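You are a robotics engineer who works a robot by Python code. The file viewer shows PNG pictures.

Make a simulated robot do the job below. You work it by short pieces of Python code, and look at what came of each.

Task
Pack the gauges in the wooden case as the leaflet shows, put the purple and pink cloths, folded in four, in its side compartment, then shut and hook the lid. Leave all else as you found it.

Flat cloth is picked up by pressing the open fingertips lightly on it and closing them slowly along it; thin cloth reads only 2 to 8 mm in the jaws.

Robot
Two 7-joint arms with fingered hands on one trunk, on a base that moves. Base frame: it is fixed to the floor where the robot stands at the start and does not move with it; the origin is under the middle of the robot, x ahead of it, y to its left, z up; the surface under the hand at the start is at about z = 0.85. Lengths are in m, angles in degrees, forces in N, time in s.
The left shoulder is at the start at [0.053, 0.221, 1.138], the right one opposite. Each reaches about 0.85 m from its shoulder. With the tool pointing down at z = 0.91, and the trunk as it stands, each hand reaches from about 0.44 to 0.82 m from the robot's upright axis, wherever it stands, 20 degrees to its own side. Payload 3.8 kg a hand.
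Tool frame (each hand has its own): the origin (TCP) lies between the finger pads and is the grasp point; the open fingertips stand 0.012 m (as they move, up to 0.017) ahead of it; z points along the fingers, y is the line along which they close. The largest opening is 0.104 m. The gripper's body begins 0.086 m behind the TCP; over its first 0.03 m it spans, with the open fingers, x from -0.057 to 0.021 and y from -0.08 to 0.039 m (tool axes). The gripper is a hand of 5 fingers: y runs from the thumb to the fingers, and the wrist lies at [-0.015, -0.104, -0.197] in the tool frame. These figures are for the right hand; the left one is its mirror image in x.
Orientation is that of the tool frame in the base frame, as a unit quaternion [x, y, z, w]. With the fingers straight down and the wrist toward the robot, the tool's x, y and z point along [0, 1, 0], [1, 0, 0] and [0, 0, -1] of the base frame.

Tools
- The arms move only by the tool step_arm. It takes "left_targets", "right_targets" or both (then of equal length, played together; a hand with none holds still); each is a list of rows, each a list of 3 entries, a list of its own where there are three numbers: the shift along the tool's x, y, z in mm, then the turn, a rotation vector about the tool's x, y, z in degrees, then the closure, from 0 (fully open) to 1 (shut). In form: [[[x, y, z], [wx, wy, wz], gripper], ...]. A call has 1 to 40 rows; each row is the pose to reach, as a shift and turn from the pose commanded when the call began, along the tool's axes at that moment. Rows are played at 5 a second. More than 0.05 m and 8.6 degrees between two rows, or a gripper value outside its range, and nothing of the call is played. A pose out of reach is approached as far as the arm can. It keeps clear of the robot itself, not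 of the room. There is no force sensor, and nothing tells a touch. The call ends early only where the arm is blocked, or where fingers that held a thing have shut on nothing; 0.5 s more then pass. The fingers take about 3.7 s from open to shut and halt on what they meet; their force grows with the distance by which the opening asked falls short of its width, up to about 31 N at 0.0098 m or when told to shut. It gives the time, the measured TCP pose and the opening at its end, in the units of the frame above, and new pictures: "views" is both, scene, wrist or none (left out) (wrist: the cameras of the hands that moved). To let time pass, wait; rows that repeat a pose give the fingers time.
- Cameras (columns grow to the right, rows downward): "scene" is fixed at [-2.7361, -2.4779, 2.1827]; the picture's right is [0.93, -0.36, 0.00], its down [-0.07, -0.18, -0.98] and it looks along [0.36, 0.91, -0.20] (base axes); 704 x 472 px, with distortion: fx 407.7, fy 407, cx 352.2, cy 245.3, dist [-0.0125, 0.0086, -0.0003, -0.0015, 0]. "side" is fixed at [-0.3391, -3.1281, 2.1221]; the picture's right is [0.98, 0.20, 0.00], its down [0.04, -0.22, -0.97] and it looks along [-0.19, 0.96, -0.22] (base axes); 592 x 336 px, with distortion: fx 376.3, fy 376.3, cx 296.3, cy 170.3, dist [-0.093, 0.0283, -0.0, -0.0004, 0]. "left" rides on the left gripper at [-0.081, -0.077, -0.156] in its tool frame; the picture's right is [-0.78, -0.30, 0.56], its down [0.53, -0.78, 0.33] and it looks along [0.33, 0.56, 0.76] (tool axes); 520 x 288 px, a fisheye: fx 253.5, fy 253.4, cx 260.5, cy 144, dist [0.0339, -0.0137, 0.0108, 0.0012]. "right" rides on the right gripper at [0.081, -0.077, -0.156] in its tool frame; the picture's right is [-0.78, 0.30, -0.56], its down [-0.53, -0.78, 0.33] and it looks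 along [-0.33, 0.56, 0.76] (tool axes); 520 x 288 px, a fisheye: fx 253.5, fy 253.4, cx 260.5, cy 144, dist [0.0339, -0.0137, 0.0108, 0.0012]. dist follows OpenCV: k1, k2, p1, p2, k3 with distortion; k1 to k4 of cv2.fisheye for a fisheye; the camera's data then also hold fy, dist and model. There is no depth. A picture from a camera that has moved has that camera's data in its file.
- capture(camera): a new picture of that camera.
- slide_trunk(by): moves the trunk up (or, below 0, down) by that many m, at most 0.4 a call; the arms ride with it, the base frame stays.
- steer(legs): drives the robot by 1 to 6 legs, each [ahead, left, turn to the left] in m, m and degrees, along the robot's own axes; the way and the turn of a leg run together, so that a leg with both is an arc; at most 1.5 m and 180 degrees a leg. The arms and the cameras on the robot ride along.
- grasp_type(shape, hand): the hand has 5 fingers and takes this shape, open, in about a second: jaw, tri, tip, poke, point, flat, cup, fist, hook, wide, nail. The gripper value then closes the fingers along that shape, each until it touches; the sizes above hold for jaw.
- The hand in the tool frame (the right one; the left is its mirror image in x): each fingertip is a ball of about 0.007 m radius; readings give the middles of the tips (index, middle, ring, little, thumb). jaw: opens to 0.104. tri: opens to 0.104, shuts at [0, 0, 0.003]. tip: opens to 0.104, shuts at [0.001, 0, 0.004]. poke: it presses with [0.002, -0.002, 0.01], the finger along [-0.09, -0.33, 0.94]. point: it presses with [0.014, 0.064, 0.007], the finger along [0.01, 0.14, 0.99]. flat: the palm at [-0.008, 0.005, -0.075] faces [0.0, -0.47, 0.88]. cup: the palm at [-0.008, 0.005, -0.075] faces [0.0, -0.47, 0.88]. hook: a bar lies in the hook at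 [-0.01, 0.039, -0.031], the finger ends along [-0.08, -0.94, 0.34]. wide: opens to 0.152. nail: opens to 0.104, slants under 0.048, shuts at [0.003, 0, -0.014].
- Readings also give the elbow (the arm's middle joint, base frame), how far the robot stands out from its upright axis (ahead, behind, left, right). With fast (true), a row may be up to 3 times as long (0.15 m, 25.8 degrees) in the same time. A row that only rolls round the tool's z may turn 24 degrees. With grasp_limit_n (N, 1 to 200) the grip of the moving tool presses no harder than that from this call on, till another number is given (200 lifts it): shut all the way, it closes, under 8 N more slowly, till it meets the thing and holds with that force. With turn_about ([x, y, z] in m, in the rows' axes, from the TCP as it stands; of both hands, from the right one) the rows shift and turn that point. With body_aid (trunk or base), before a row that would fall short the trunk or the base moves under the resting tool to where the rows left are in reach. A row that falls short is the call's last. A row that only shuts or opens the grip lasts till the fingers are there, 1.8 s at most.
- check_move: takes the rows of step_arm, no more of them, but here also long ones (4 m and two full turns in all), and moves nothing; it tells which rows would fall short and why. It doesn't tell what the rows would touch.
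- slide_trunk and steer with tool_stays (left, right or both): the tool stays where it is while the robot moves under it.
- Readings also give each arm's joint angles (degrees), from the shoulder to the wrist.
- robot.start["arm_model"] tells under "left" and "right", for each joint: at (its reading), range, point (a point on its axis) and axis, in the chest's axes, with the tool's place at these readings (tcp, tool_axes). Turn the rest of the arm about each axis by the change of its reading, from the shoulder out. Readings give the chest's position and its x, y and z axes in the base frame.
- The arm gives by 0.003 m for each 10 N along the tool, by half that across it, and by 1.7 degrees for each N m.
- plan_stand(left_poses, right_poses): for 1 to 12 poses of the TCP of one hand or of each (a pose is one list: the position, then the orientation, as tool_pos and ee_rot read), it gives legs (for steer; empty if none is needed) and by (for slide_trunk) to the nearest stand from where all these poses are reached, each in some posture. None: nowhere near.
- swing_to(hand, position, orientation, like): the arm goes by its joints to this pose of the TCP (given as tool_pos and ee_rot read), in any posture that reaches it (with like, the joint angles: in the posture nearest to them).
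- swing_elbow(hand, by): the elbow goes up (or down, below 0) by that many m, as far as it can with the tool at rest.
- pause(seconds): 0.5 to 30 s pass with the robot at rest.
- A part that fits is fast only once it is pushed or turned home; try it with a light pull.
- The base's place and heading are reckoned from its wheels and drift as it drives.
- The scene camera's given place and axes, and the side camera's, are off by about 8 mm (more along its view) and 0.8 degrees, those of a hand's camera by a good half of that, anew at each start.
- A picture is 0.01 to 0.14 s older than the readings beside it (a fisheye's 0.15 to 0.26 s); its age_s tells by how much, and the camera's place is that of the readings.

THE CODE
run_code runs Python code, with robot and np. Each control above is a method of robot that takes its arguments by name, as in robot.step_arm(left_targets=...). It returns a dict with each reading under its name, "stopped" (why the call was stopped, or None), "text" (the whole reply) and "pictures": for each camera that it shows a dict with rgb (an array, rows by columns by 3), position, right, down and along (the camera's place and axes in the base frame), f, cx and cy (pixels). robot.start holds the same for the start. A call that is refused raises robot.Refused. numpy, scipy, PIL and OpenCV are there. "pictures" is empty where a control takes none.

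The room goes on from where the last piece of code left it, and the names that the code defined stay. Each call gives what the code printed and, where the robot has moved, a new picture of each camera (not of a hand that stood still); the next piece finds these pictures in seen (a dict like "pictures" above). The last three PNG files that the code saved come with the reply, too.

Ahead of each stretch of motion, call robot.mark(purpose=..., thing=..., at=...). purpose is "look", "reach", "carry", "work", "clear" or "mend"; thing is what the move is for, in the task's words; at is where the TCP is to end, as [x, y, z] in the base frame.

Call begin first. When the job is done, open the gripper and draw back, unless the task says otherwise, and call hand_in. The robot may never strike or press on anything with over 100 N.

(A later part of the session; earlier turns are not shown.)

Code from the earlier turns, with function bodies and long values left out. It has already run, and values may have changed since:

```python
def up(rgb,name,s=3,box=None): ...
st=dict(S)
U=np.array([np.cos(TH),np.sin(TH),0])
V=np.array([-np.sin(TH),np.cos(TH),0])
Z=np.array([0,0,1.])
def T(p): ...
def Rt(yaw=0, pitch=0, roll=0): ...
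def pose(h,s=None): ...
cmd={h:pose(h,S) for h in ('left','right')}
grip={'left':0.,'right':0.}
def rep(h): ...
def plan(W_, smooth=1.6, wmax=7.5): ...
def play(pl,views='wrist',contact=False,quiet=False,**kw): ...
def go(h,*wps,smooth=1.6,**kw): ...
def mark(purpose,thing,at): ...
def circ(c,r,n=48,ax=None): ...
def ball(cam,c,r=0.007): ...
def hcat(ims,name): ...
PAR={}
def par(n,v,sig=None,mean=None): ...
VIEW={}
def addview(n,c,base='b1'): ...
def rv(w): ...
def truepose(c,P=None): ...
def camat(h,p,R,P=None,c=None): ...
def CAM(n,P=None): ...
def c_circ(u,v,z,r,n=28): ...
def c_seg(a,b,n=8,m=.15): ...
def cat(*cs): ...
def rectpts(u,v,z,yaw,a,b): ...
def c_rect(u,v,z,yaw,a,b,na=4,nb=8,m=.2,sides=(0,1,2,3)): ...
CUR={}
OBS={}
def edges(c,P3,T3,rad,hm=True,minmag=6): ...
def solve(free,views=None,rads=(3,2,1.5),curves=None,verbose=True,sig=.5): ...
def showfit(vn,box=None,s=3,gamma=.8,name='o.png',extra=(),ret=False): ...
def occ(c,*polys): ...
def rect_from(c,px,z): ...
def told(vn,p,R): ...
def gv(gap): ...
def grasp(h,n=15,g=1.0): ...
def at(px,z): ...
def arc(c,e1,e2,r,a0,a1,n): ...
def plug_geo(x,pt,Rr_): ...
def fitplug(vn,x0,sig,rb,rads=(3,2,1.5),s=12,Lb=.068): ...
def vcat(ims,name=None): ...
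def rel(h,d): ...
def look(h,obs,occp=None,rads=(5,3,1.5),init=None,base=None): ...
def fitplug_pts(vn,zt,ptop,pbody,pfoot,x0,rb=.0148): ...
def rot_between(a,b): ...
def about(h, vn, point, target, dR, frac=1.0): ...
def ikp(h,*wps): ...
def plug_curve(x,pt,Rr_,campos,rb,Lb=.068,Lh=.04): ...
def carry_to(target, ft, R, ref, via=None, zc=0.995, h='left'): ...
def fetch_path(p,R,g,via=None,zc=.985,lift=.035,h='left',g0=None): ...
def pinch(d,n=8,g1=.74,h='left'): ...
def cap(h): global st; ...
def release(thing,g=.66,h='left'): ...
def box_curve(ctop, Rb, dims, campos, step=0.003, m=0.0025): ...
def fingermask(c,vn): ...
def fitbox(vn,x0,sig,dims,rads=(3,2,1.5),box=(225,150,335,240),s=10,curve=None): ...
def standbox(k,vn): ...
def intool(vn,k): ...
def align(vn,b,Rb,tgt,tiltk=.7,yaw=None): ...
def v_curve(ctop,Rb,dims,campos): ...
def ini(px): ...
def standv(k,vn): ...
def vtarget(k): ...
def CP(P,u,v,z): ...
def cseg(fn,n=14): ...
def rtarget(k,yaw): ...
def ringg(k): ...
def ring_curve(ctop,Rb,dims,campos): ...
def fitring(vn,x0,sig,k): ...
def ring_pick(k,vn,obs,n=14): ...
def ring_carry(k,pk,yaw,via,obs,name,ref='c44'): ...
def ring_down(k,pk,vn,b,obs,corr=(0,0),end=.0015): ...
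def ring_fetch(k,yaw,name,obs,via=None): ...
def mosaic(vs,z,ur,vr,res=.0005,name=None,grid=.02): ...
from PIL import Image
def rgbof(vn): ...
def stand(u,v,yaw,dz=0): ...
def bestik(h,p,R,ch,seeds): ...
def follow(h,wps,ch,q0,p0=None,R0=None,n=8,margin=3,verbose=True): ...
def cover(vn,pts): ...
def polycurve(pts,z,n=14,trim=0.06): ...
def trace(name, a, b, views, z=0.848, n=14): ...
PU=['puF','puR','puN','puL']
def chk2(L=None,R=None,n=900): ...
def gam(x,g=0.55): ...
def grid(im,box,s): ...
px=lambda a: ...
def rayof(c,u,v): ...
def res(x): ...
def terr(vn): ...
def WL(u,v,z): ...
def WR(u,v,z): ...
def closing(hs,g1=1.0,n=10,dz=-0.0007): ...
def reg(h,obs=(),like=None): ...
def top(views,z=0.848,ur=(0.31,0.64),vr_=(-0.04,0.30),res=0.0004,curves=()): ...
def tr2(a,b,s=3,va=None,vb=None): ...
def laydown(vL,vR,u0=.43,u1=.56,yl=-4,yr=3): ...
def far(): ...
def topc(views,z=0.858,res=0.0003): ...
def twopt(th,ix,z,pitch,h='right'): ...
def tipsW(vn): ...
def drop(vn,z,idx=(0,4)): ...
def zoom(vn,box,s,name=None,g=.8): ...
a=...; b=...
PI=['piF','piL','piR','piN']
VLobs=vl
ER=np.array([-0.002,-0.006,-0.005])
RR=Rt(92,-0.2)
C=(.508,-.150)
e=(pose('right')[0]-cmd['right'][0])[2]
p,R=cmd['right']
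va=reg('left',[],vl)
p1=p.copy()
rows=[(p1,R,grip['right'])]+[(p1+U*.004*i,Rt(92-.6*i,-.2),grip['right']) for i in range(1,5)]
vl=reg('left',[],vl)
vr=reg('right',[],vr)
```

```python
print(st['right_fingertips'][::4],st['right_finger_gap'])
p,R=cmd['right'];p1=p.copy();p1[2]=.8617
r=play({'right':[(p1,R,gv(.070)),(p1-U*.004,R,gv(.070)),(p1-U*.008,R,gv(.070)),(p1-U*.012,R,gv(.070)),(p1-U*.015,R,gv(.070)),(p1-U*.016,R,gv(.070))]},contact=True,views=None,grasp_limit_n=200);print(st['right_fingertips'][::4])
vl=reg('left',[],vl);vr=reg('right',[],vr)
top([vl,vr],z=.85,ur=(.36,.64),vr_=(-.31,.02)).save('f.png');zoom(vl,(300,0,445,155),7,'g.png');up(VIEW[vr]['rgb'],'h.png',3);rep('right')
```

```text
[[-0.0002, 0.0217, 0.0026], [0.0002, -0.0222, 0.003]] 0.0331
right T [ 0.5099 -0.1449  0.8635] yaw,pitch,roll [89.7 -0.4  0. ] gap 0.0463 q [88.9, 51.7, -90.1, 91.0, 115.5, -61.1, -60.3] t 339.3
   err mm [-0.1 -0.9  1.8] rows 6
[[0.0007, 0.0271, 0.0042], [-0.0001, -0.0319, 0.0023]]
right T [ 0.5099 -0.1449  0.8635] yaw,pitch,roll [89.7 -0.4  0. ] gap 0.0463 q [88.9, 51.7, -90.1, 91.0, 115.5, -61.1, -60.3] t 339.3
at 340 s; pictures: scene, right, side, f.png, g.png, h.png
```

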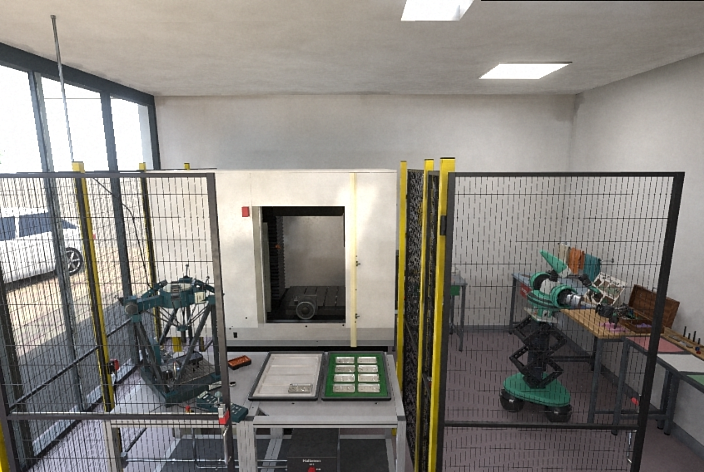

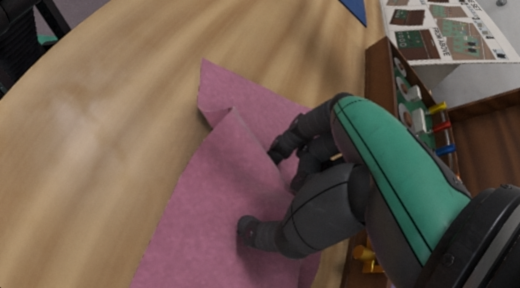

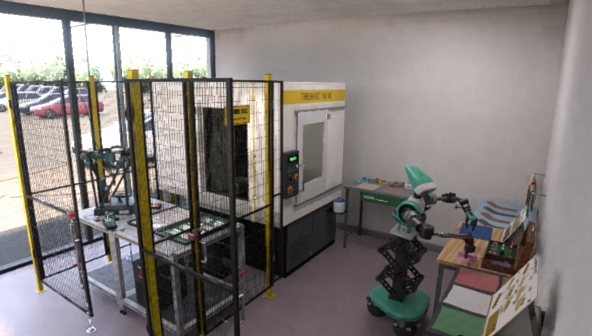

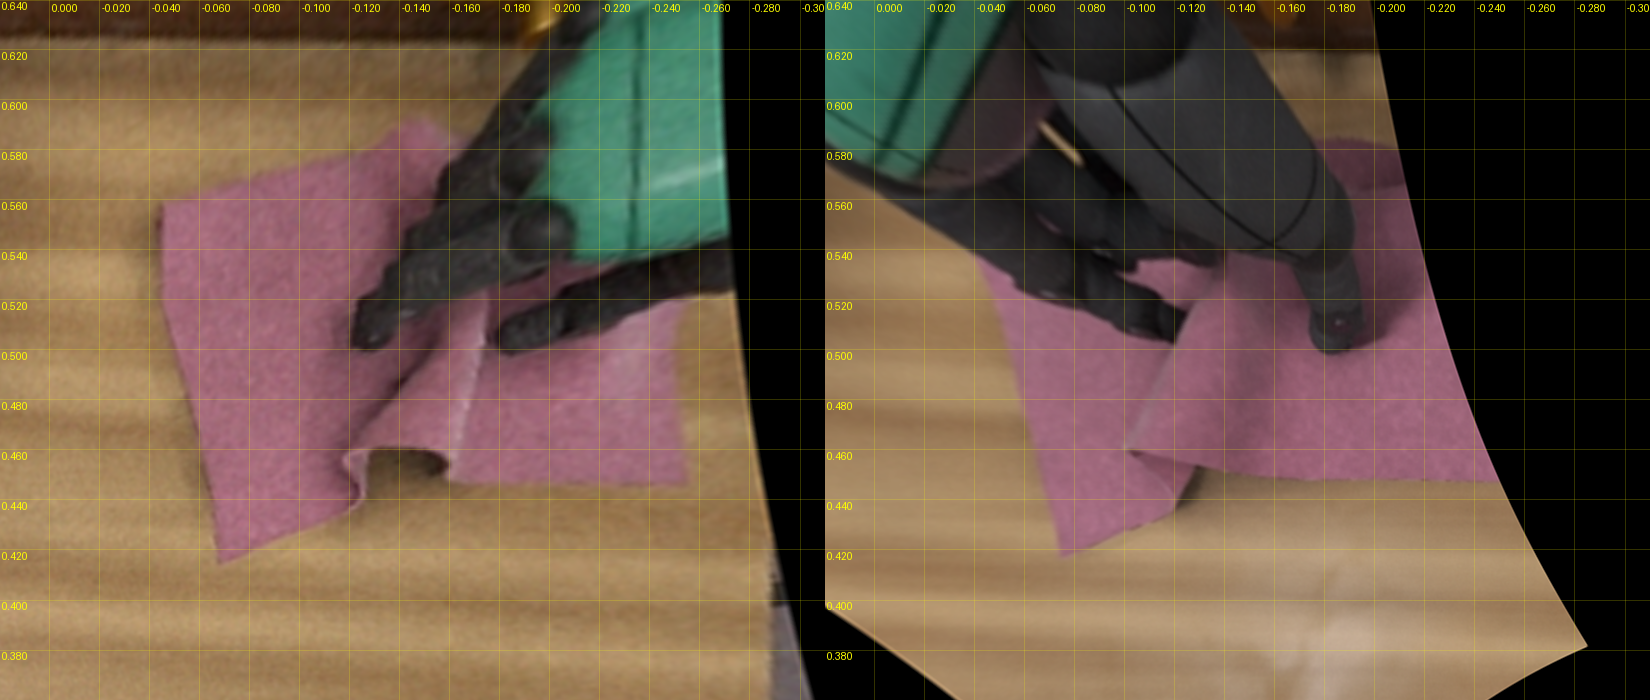

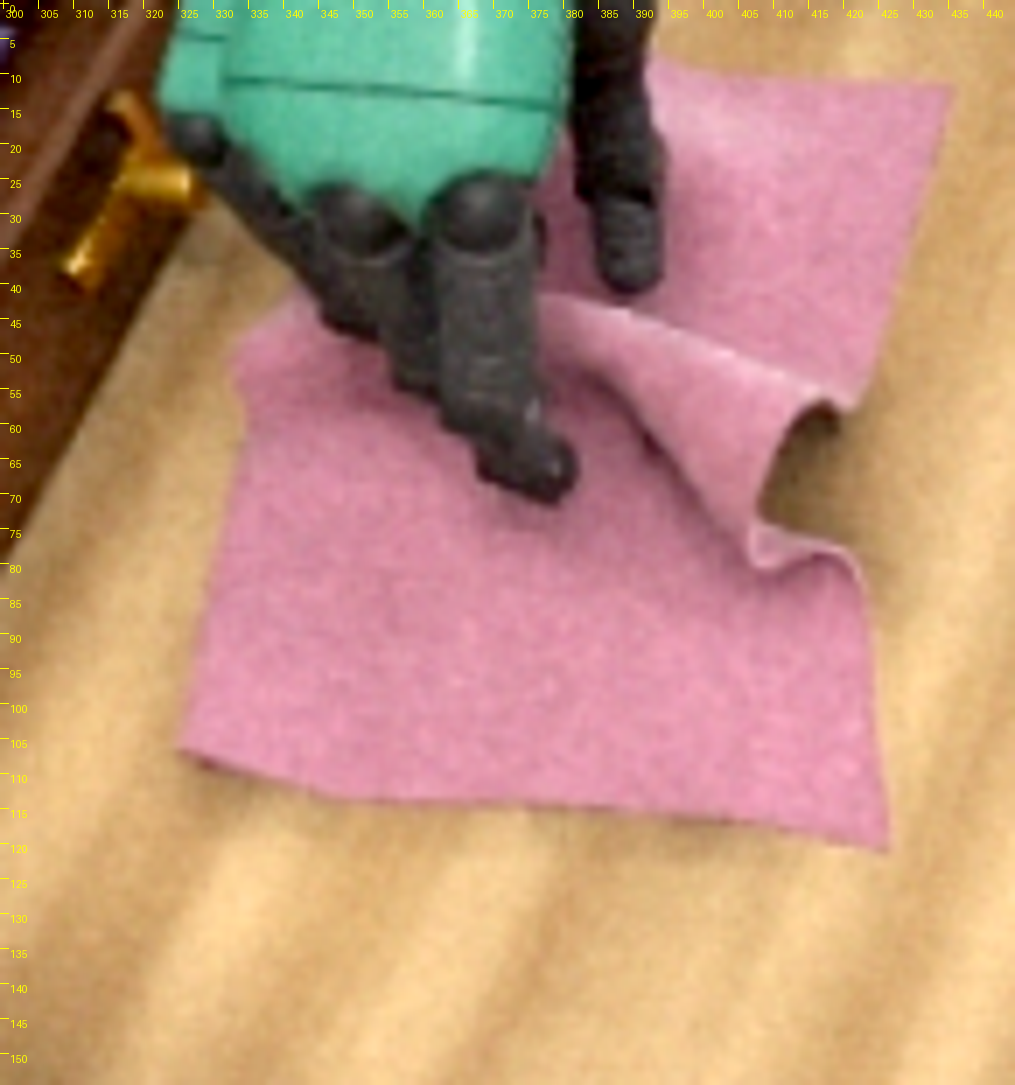

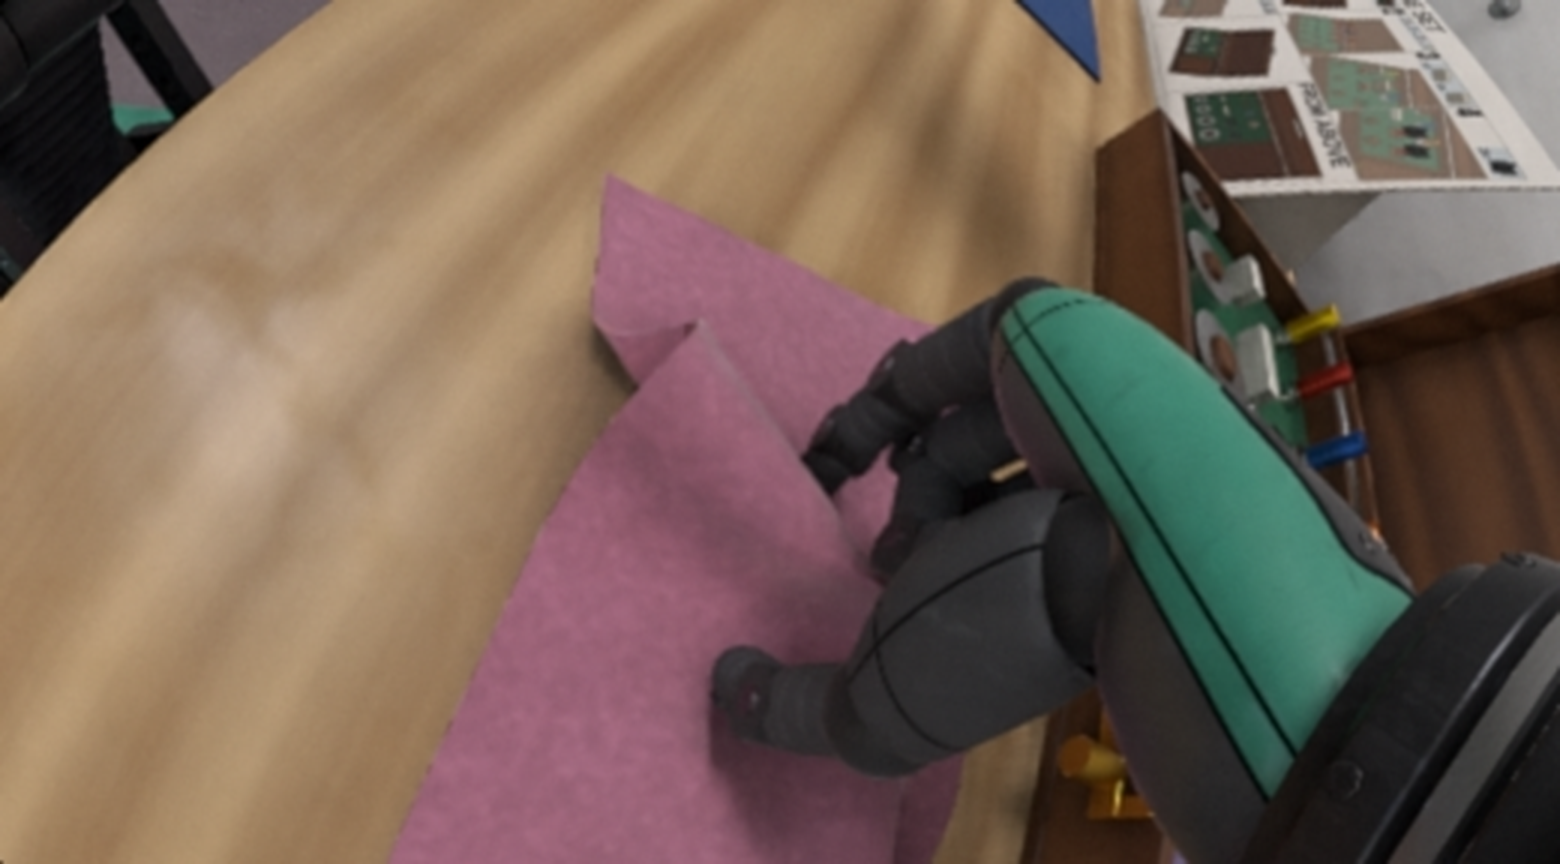

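```python
up(VIEW[vl]['rgb'],3).save('a.png') if not isinstance(up(VIEW[vl]['rgb'],3),np.ndarray) else Image.fromarray(up(VIEW[vl]['rgb'],3)).save('a.png')
Image.fromarray(VIEW[vr]['rgb']).resize((1560,864),Image.BICUBIC).save('b.png')
top([vl,vr],0.85,(0.36,0.68),(-0.30,0.02),res=0.0004).save('c.png')
```

```text
Traceback (most recent call last):
  File "code149", line 2, in <module>
    up(VIEW[vl]['rgb'],3).save('a.png') if not isinstance(up(VIEW[vl]['rgb'],3),np.ndarray) else Image.fromarray(up(VIEW[vl]['rgb'],3)).save('a.png')
                                                          ~~^^^^^^^^^^^^^^^^^^^
  File "code1", line 12, in up
    im=im.resize((int(im.width*s),int(im.height*s)),Image.LANCZOS); im.save(name)
                                                                    ~~~~~~~^^^^^^
ValueError: unknown file extension:
at 340 s; pictures: none, as the robot has not moved
```

```python
Image.fromarray(VIEW[vl]['rgb']).resize((1560,864),Image.BICUBIC).save('a.png')
Image.fromarray(VIEW[vr]['rgb']).resize((1560,864),Image.BICUBIC).save('b.png')
top([vl,vr],0.85,(0.36,0.68),(-0.30,0.02),res=0.0004).save('c.png')
```

```text
at 340 s; pictures: a.png, b.png, c.png
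```

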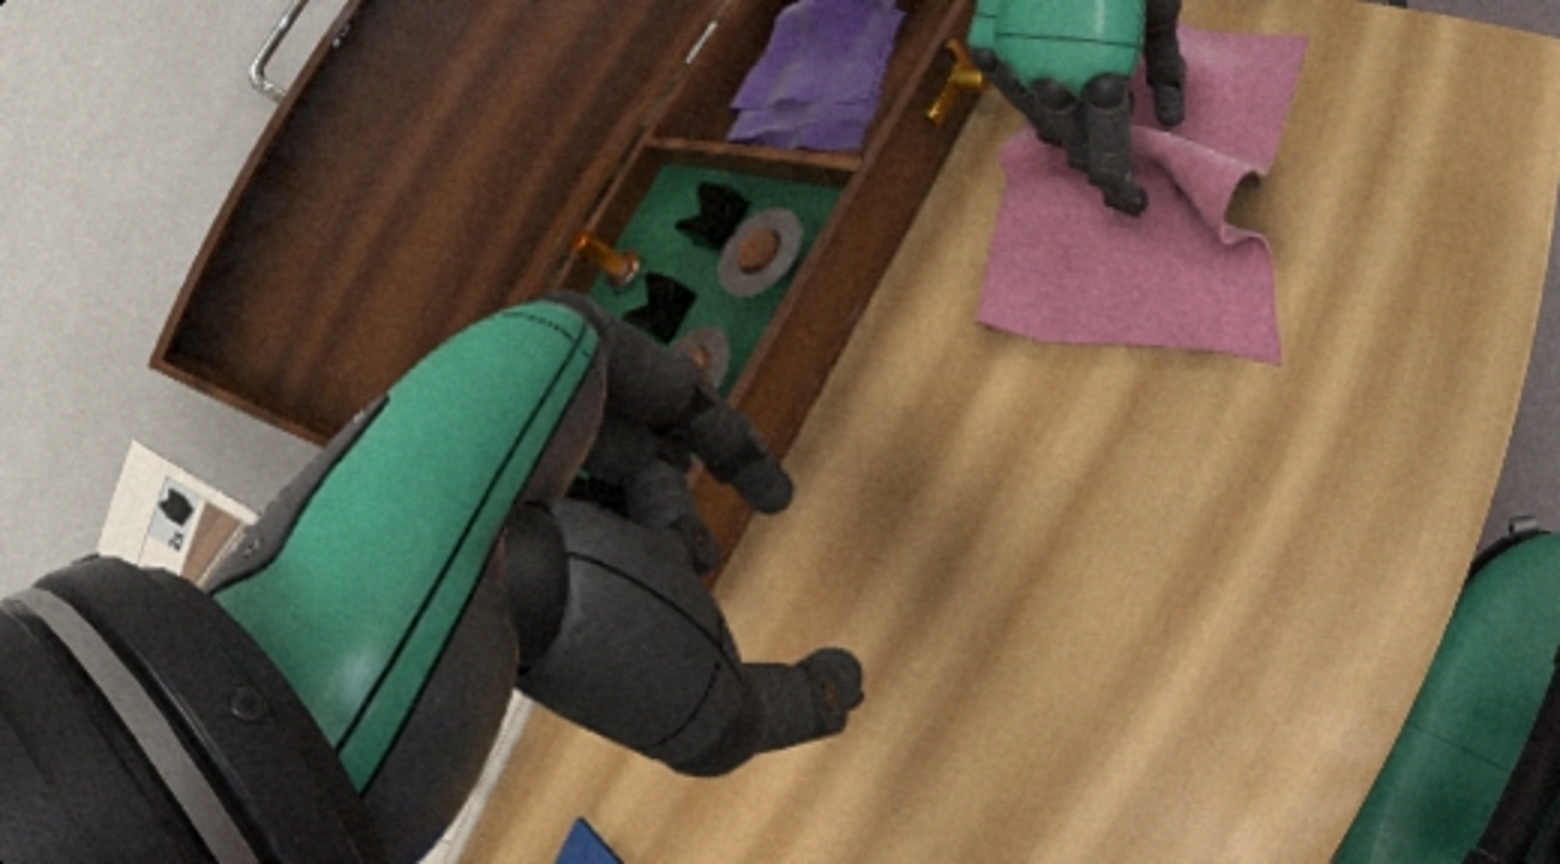

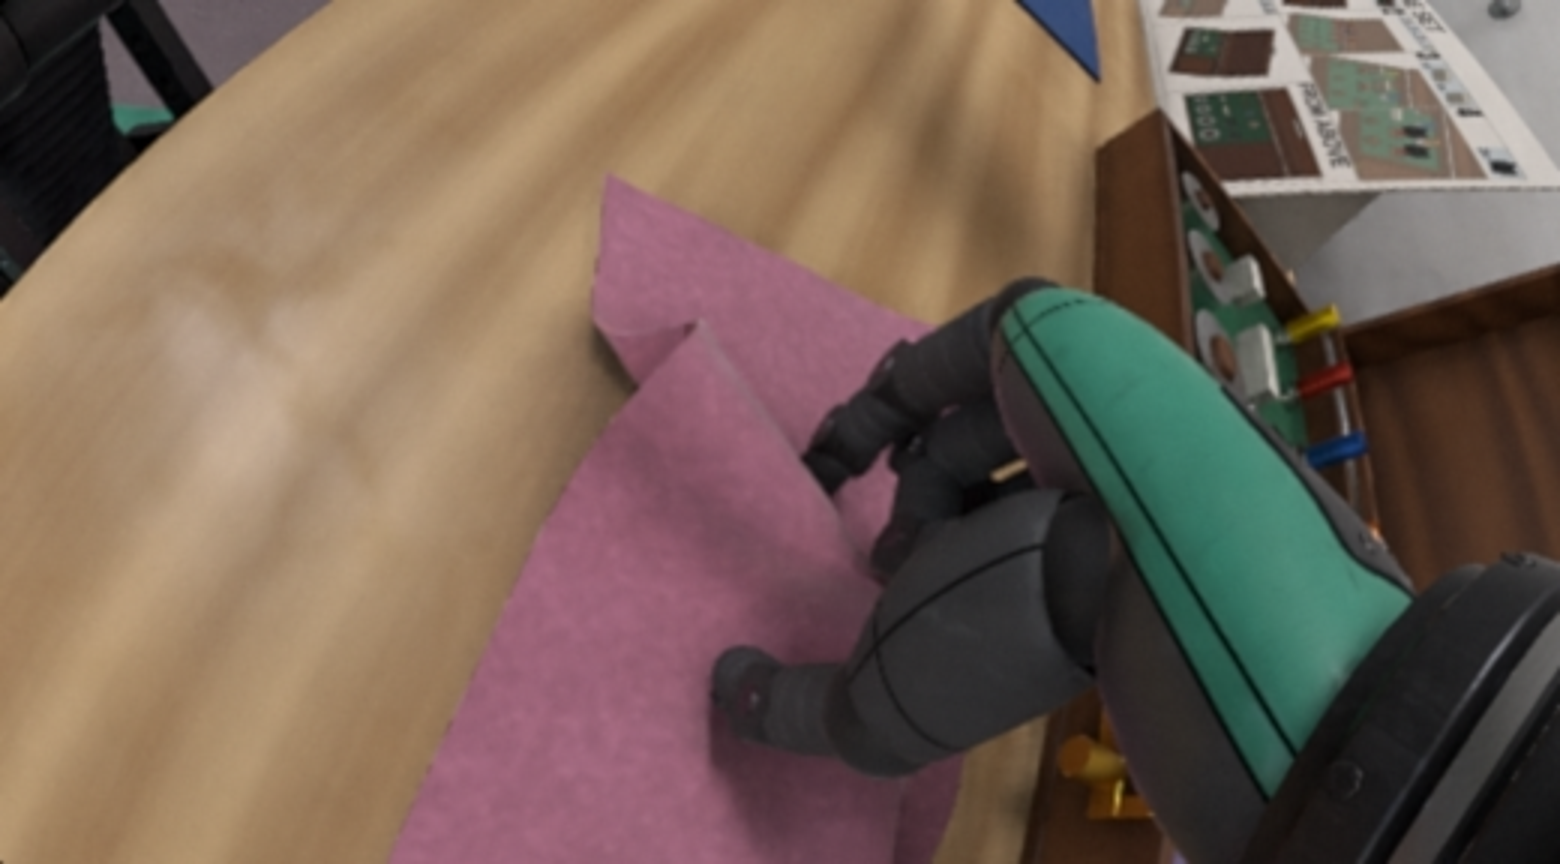

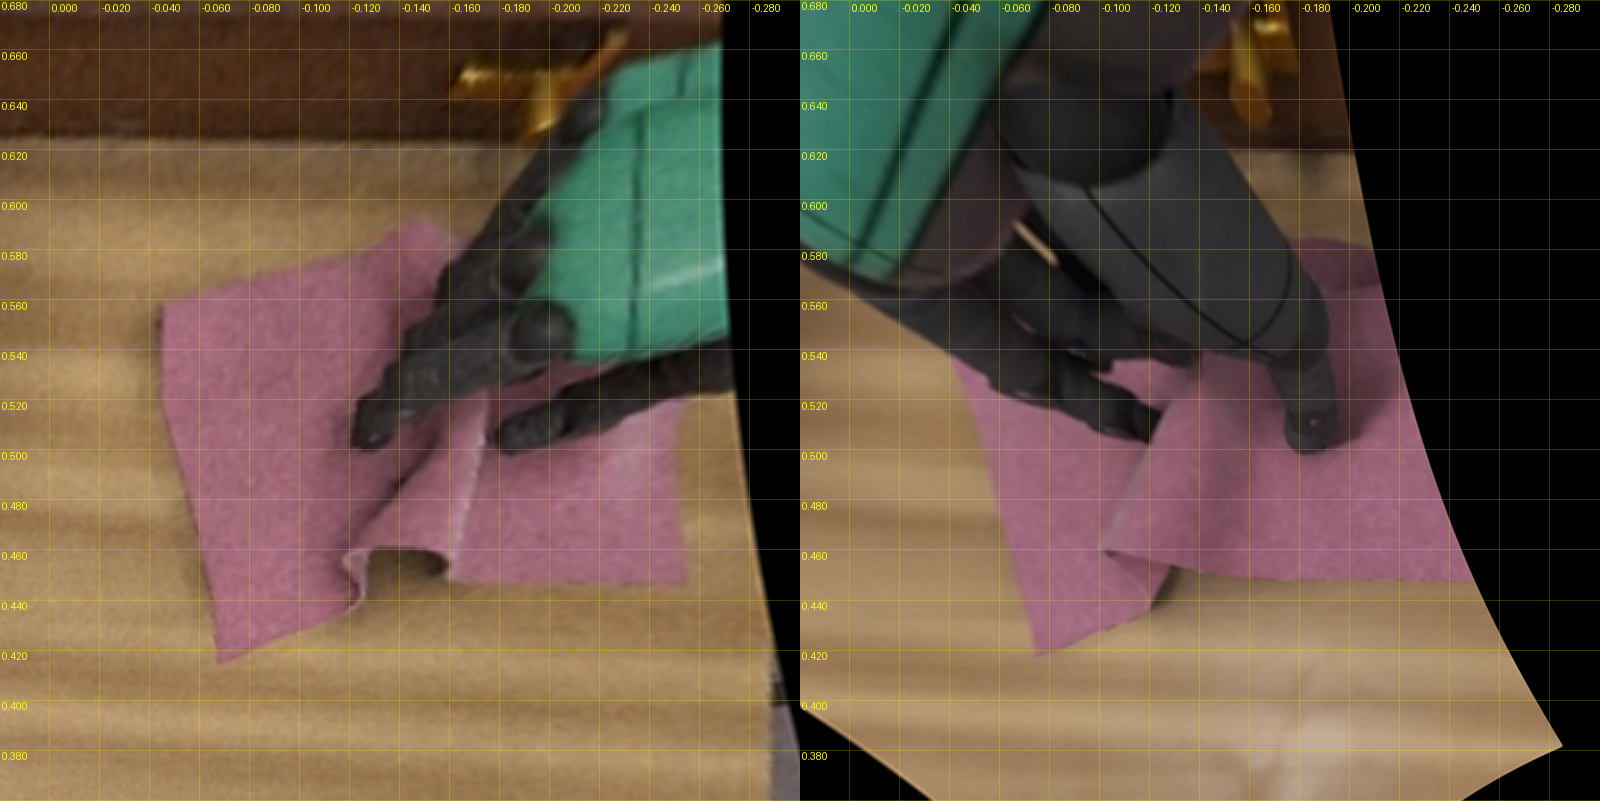

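```python
print(np.round(PU,3) if not isinstance(PU,dict) else PU);print(np.round(PI,3) if not isinstance(PI,dict) else PI)
print(st['right_fingertips'], st['right_finger_gap'])
tips=np.array(st['right_fingertips']);p,R=pose('right')
for t in tips: print(T(p+R@t))
ix=tips[0];I0=p+R@ix;I0[2]-=0.0010
def ixpose(P,yaw,pitch,t=None):
    R=Rt(yaw,pitch);return (P-R@(ix if t is None else t),R)
a=ixpose(I0,90,-13);b=ixpose(I0+V*0.05,90,-13)
chk2(R=[a,b])
```

```text
Traceback (most recent call last):
  File "code151", line 2, in <module>
    print(np.round(PU,3) if not isinstance(PU,dict) else PU);print(np.round(PI,3) if not isinstance(PI,dict) else PI)
          ~~~~~~~~^^^^^^
numpy._core._exceptions._UFuncNoLoopError: ufunc 'multiply' did not contain a loop with signature matching types (dtype('<U3'), dtype('float64')) -> None
at 340 s; pictures: none, as the robot has not moved
```

```python
print(PU,PI)
for k in list(PU)+list(PI):
    if k in CUR:
        P_=np.array([T(x) for x in CUR[k](PAR)[0]]);print(k,P_[0],P_[-1])
print(st['right_fingertips'], st['right_finger_gap'])
tips=np.array(st['right_fingertips']);p,R=pose('right')
for t in tips: print(T(p+R@t))
ix=tips[0];I0=p+R@ix;I0[2]-=0.0010
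def ixpose(P,yaw,pitch,t=None):
    R=Rt(yaw,pitch);return (P-R@(ix if t is None else t),R)
a=ixpose(I0,90,-13);b=ixpose(I0+V*0.05,90,-13)
chk2(R=[a,b])
```

```text
['puF', 'puR', 'puN', 'puL'] ['piF', 'piL', 'piR', 'piN']
puF [0.6073 0.2459 0.848 ] [0.5894 0.0189 0.848 ]
puR [0.5788 0.0099 0.848 ] [0.3632 0.028  0.848 ]
puN [0.3428 0.0557 0.848 ] [0.3566 0.2641 0.848 ]
puL [0.3659 0.2726 0.848 ] [0.594  0.2554 0.848 ]
piF [ 0.5949 -0.0291  0.848 ] [ 0.5957 -0.2609  0.848 ]
piL [ 0.354  -0.0171  0.848 ] [ 0.583  -0.0195  0.848 ]
piR [ 0.5848 -0.2693  0.848 ] [ 0.3492 -0.2682  0.848 ]
piN [ 0.3408 -0.2571  0.848 ] [ 0.3416 -0.0279  0.848 ]
[[0.0007, 0.0271, 0.0042], [-0.0083, -0.0038, -0.051], [-0.0255, -0.007, -0.059], [-0.0363, -0.0088, -0.0644], [-0.0001, -0.0319, 0.0023]] 0.0463
[ 0.5093 -0.1178  0.8591]
[ 0.5182 -0.1484  0.9145]
[ 0.5354 -0.1517  0.9225]
[ 0.5462 -0.1535  0.9279]
[ 0.5098 -0.1768  0.8614]
every row is in reach
--
at 340 s; pictures: scene, side
```

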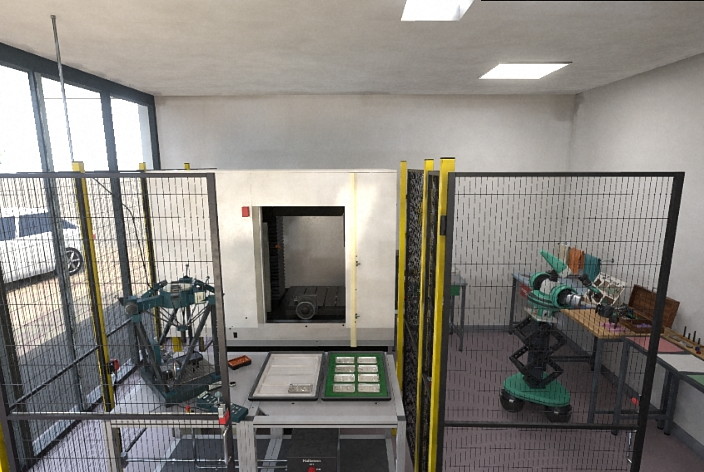

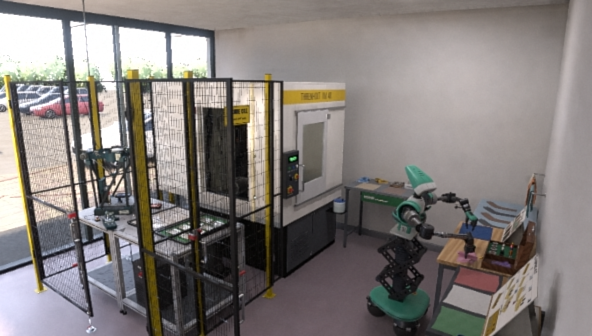

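```python
I0[2]=0.8578
a=ixpose(I0,90,-13);b=ixpose(I0+V*0.05-U*0.002,90,-13)
mark('mend','pink cloth',b[0])
grip['right']=gv(.048)
r=play(plan({'right':[(a[0],a[1],gv(.048),0.01),(b[0],b[1],None,0.009)]}),contact=True,views=None)
vl=reg('left',like=vl);vr=reg('right',like=vr)
Image.fromarray(VIEW[vl]['rgb']).resize((1560,864),Image.BICUBIC).save('a.png')
Image.fromarray(VIEW[vr]['rgb']).resize((1560,864),Image.BICUBIC).save('b.png')
top([vl,vr],0.85,(0.36,0.68),(-0.30,0.02),res=0.0004).save('c.png')
print(tipsW(vr))
```

```text
right T [ 0.5087 -0.0931  0.87  ] yaw,pitch,roll [ 89.6 -13.   -0.2] gap 0.0491 q [95.8, 39.9, -95.4, 91.1, 103.9, -64.5, -42.8] t 341.7
   err mm [0.7 0.2 2. ] rows 9
[[ 0.5049 -0.0683  0.852 ]
 [ 0.5153 -0.0931  0.9107]
 [ 0.5305 -0.0951  0.919 ]
 [ 0.5404 -0.0953  0.9258]
 [ 0.5039 -0.1325  0.8672]]
at 342 s; pictures: scene, right, side, a.png, b.png, c.png
```

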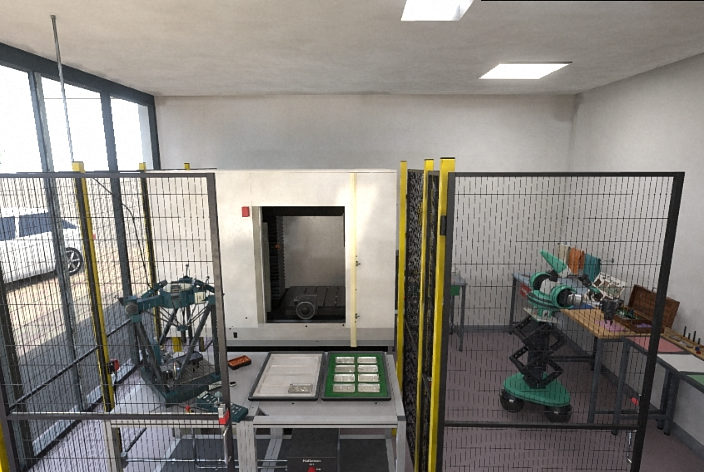

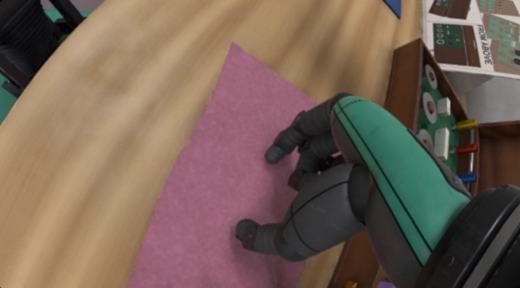

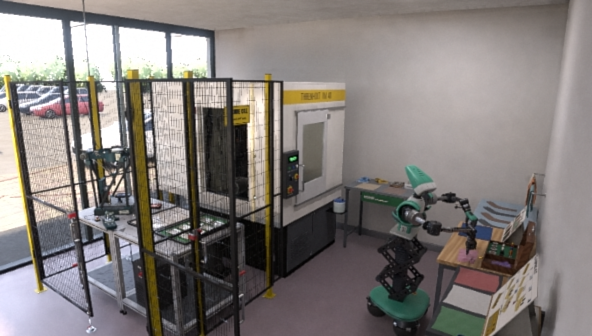

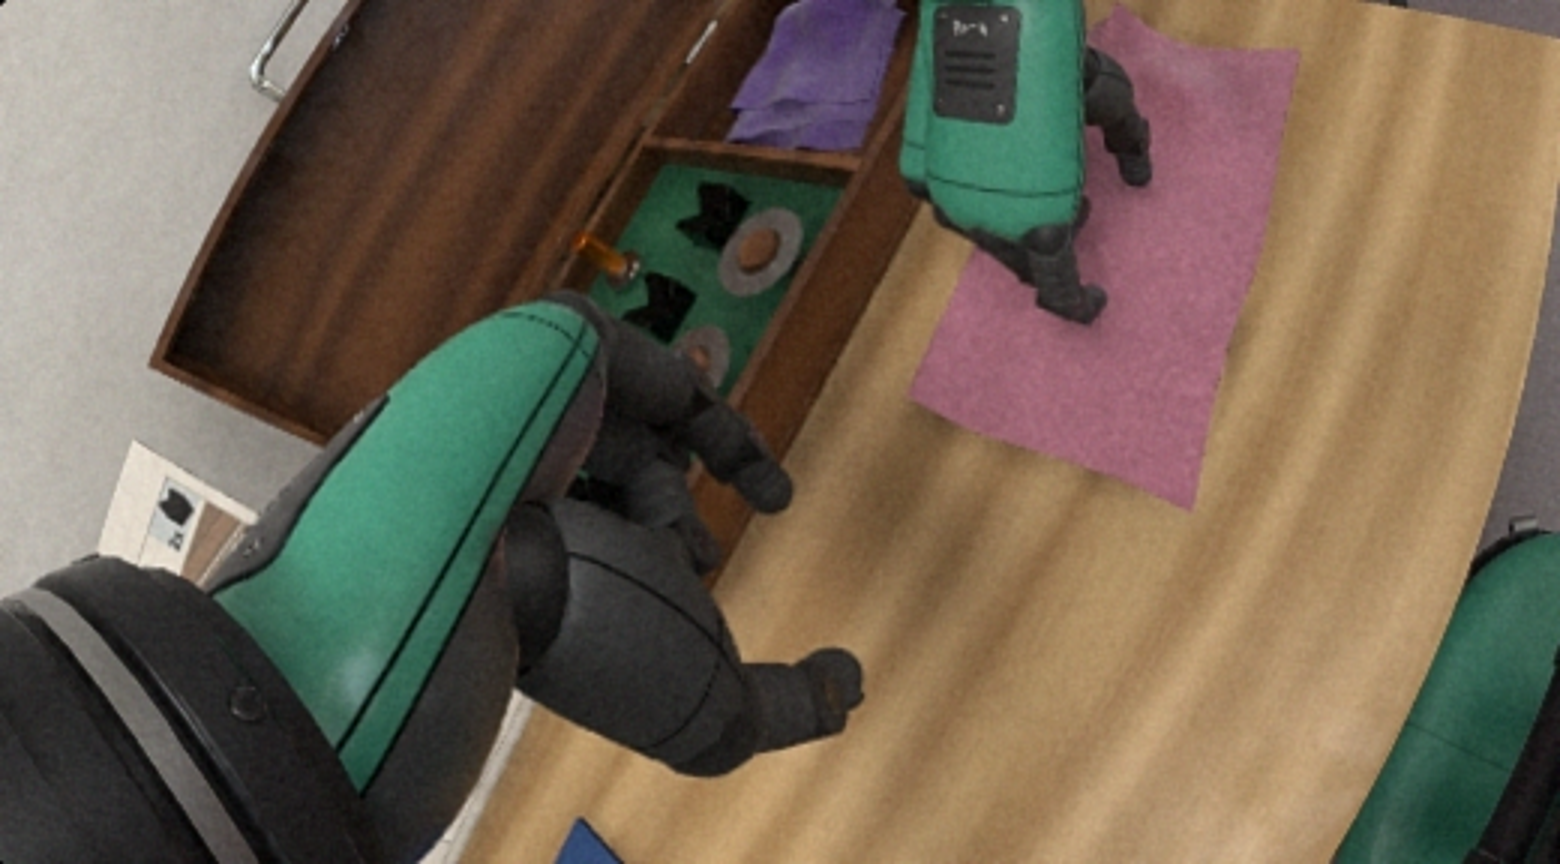

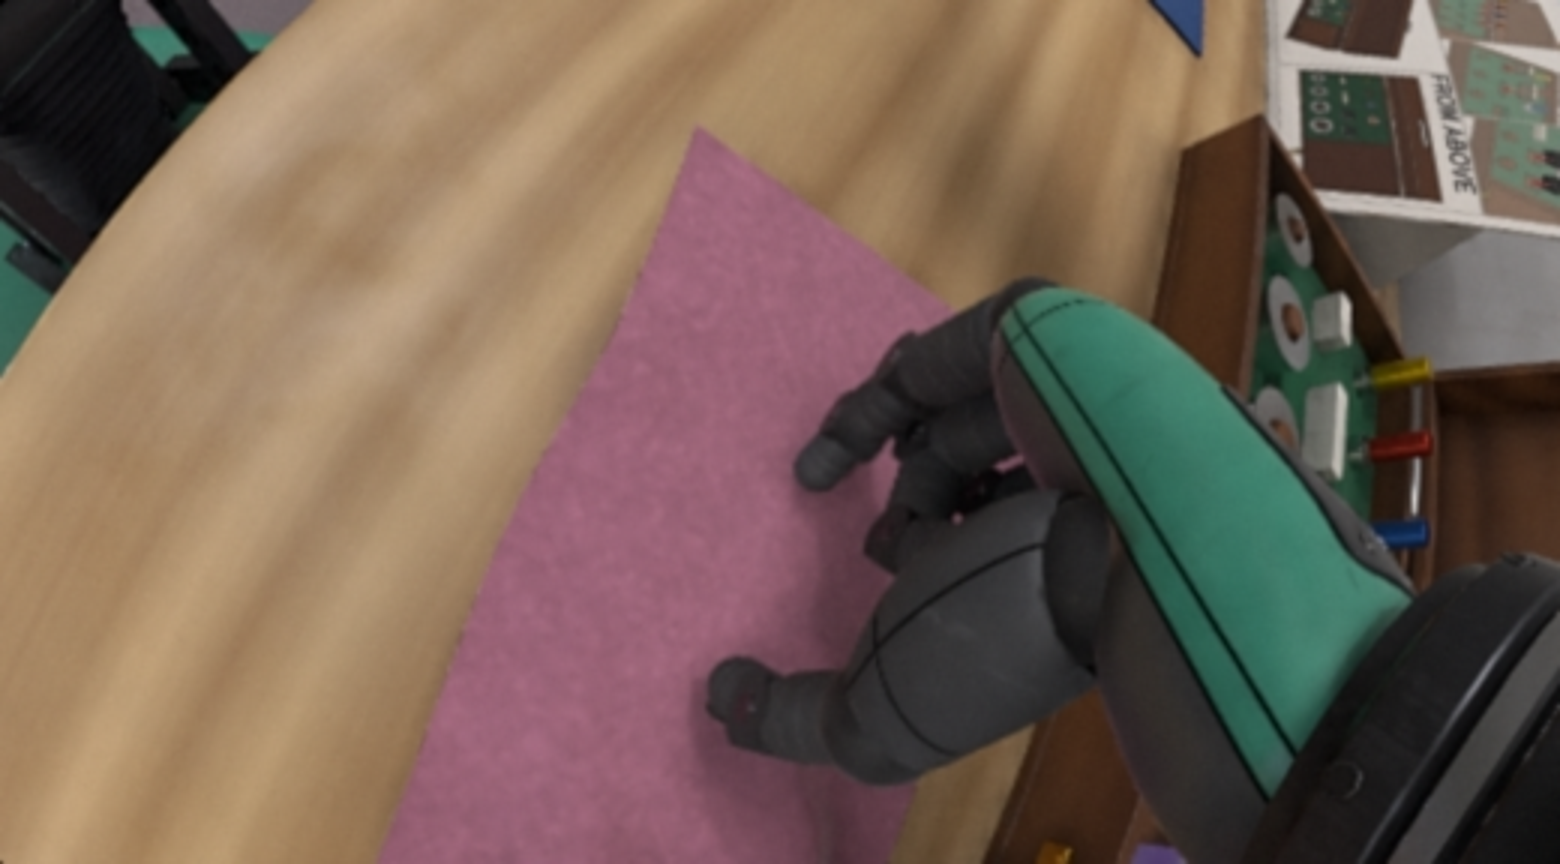

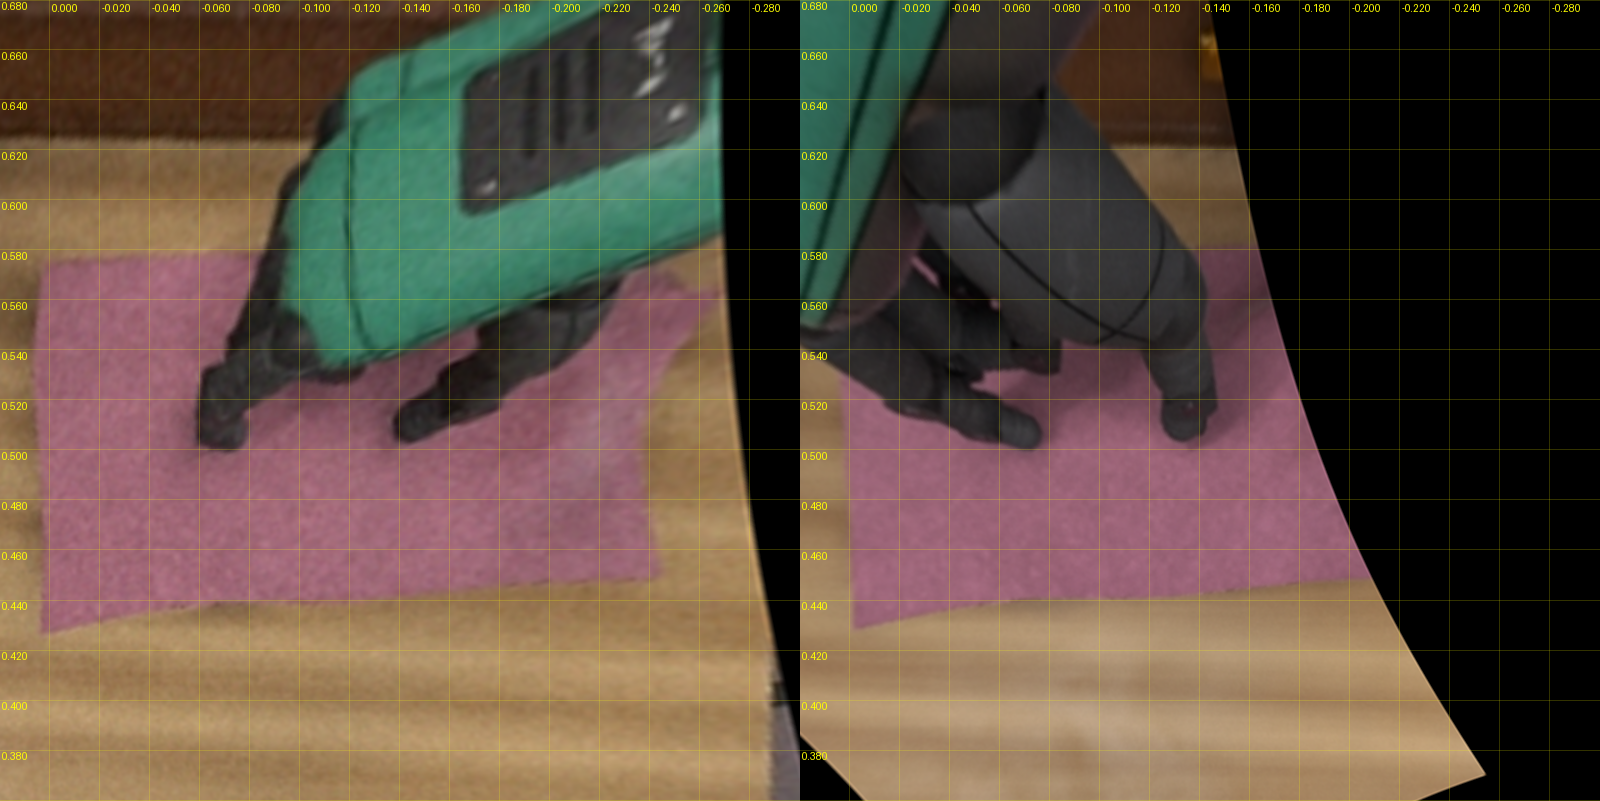

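```python
print(ER);ER=np.array([-0.003,-0.004,-0.005])
th=np.array([0.4465,-0.128]);ixx=np.array([0.4375,-0.025])
p1,R1,g1=twopt(th,ixx,0.855,0.3)
print(T(p1),g1)
chk2(R=[(p1,R1),(p1+U*0.03,R1)])
mark('mend','pink cloth',p1)
p,R=cmd['right']
r=play(plan({'right':[(p+Z*0.016,R,None,0.012),(p1+Z*0.022,R1,g1,0.025),(p1+Z*0.008,R1,g1,0.006),(p1,R1,g1,0.004)]}),contact=True,views=None)
vl=reg('left',like=vl);vr=reg('right',like=vr)
Image.fromarray(VIEW[vl]['rgb']).resize((1560,864),Image.BICUBIC).save('a.png')
Image.fromarray(VIEW[vr]['rgb']).resize((1560,864),Image.BICUBIC).save('b.png')
top([vl,vr],0.85,(0.36,0.68),(-0.30,0.02),res=0.0004).save('c.png')
print(tipsW(vr))
```

```text
[-0.002 -0.006 -0.005]
[ 0.445 -0.072  0.86 ] 0.1481131744656602
every row is in reach
--
right T [ 0.4454 -0.0717  0.8615] yaw,pitch,roll [95.8  0.4 -0.1] gap 0.0878 q [89.1, 50.0, -92.0, 104.8, 110.0, -55.8, -50.8] t 344.5
   err mm [0.4 0.3 1.5] rows 11
[[ 0.4375 -0.0273  0.8522]
 [ 0.4522 -0.0819  0.9024]
 [ 0.4677 -0.0841  0.9101]
 [ 0.4777 -0.0848  0.9167]
 [ 0.4457 -0.1309  0.8512]]
at 344 s; pictures: scene, right, side, a.png, b.png, c.png
```

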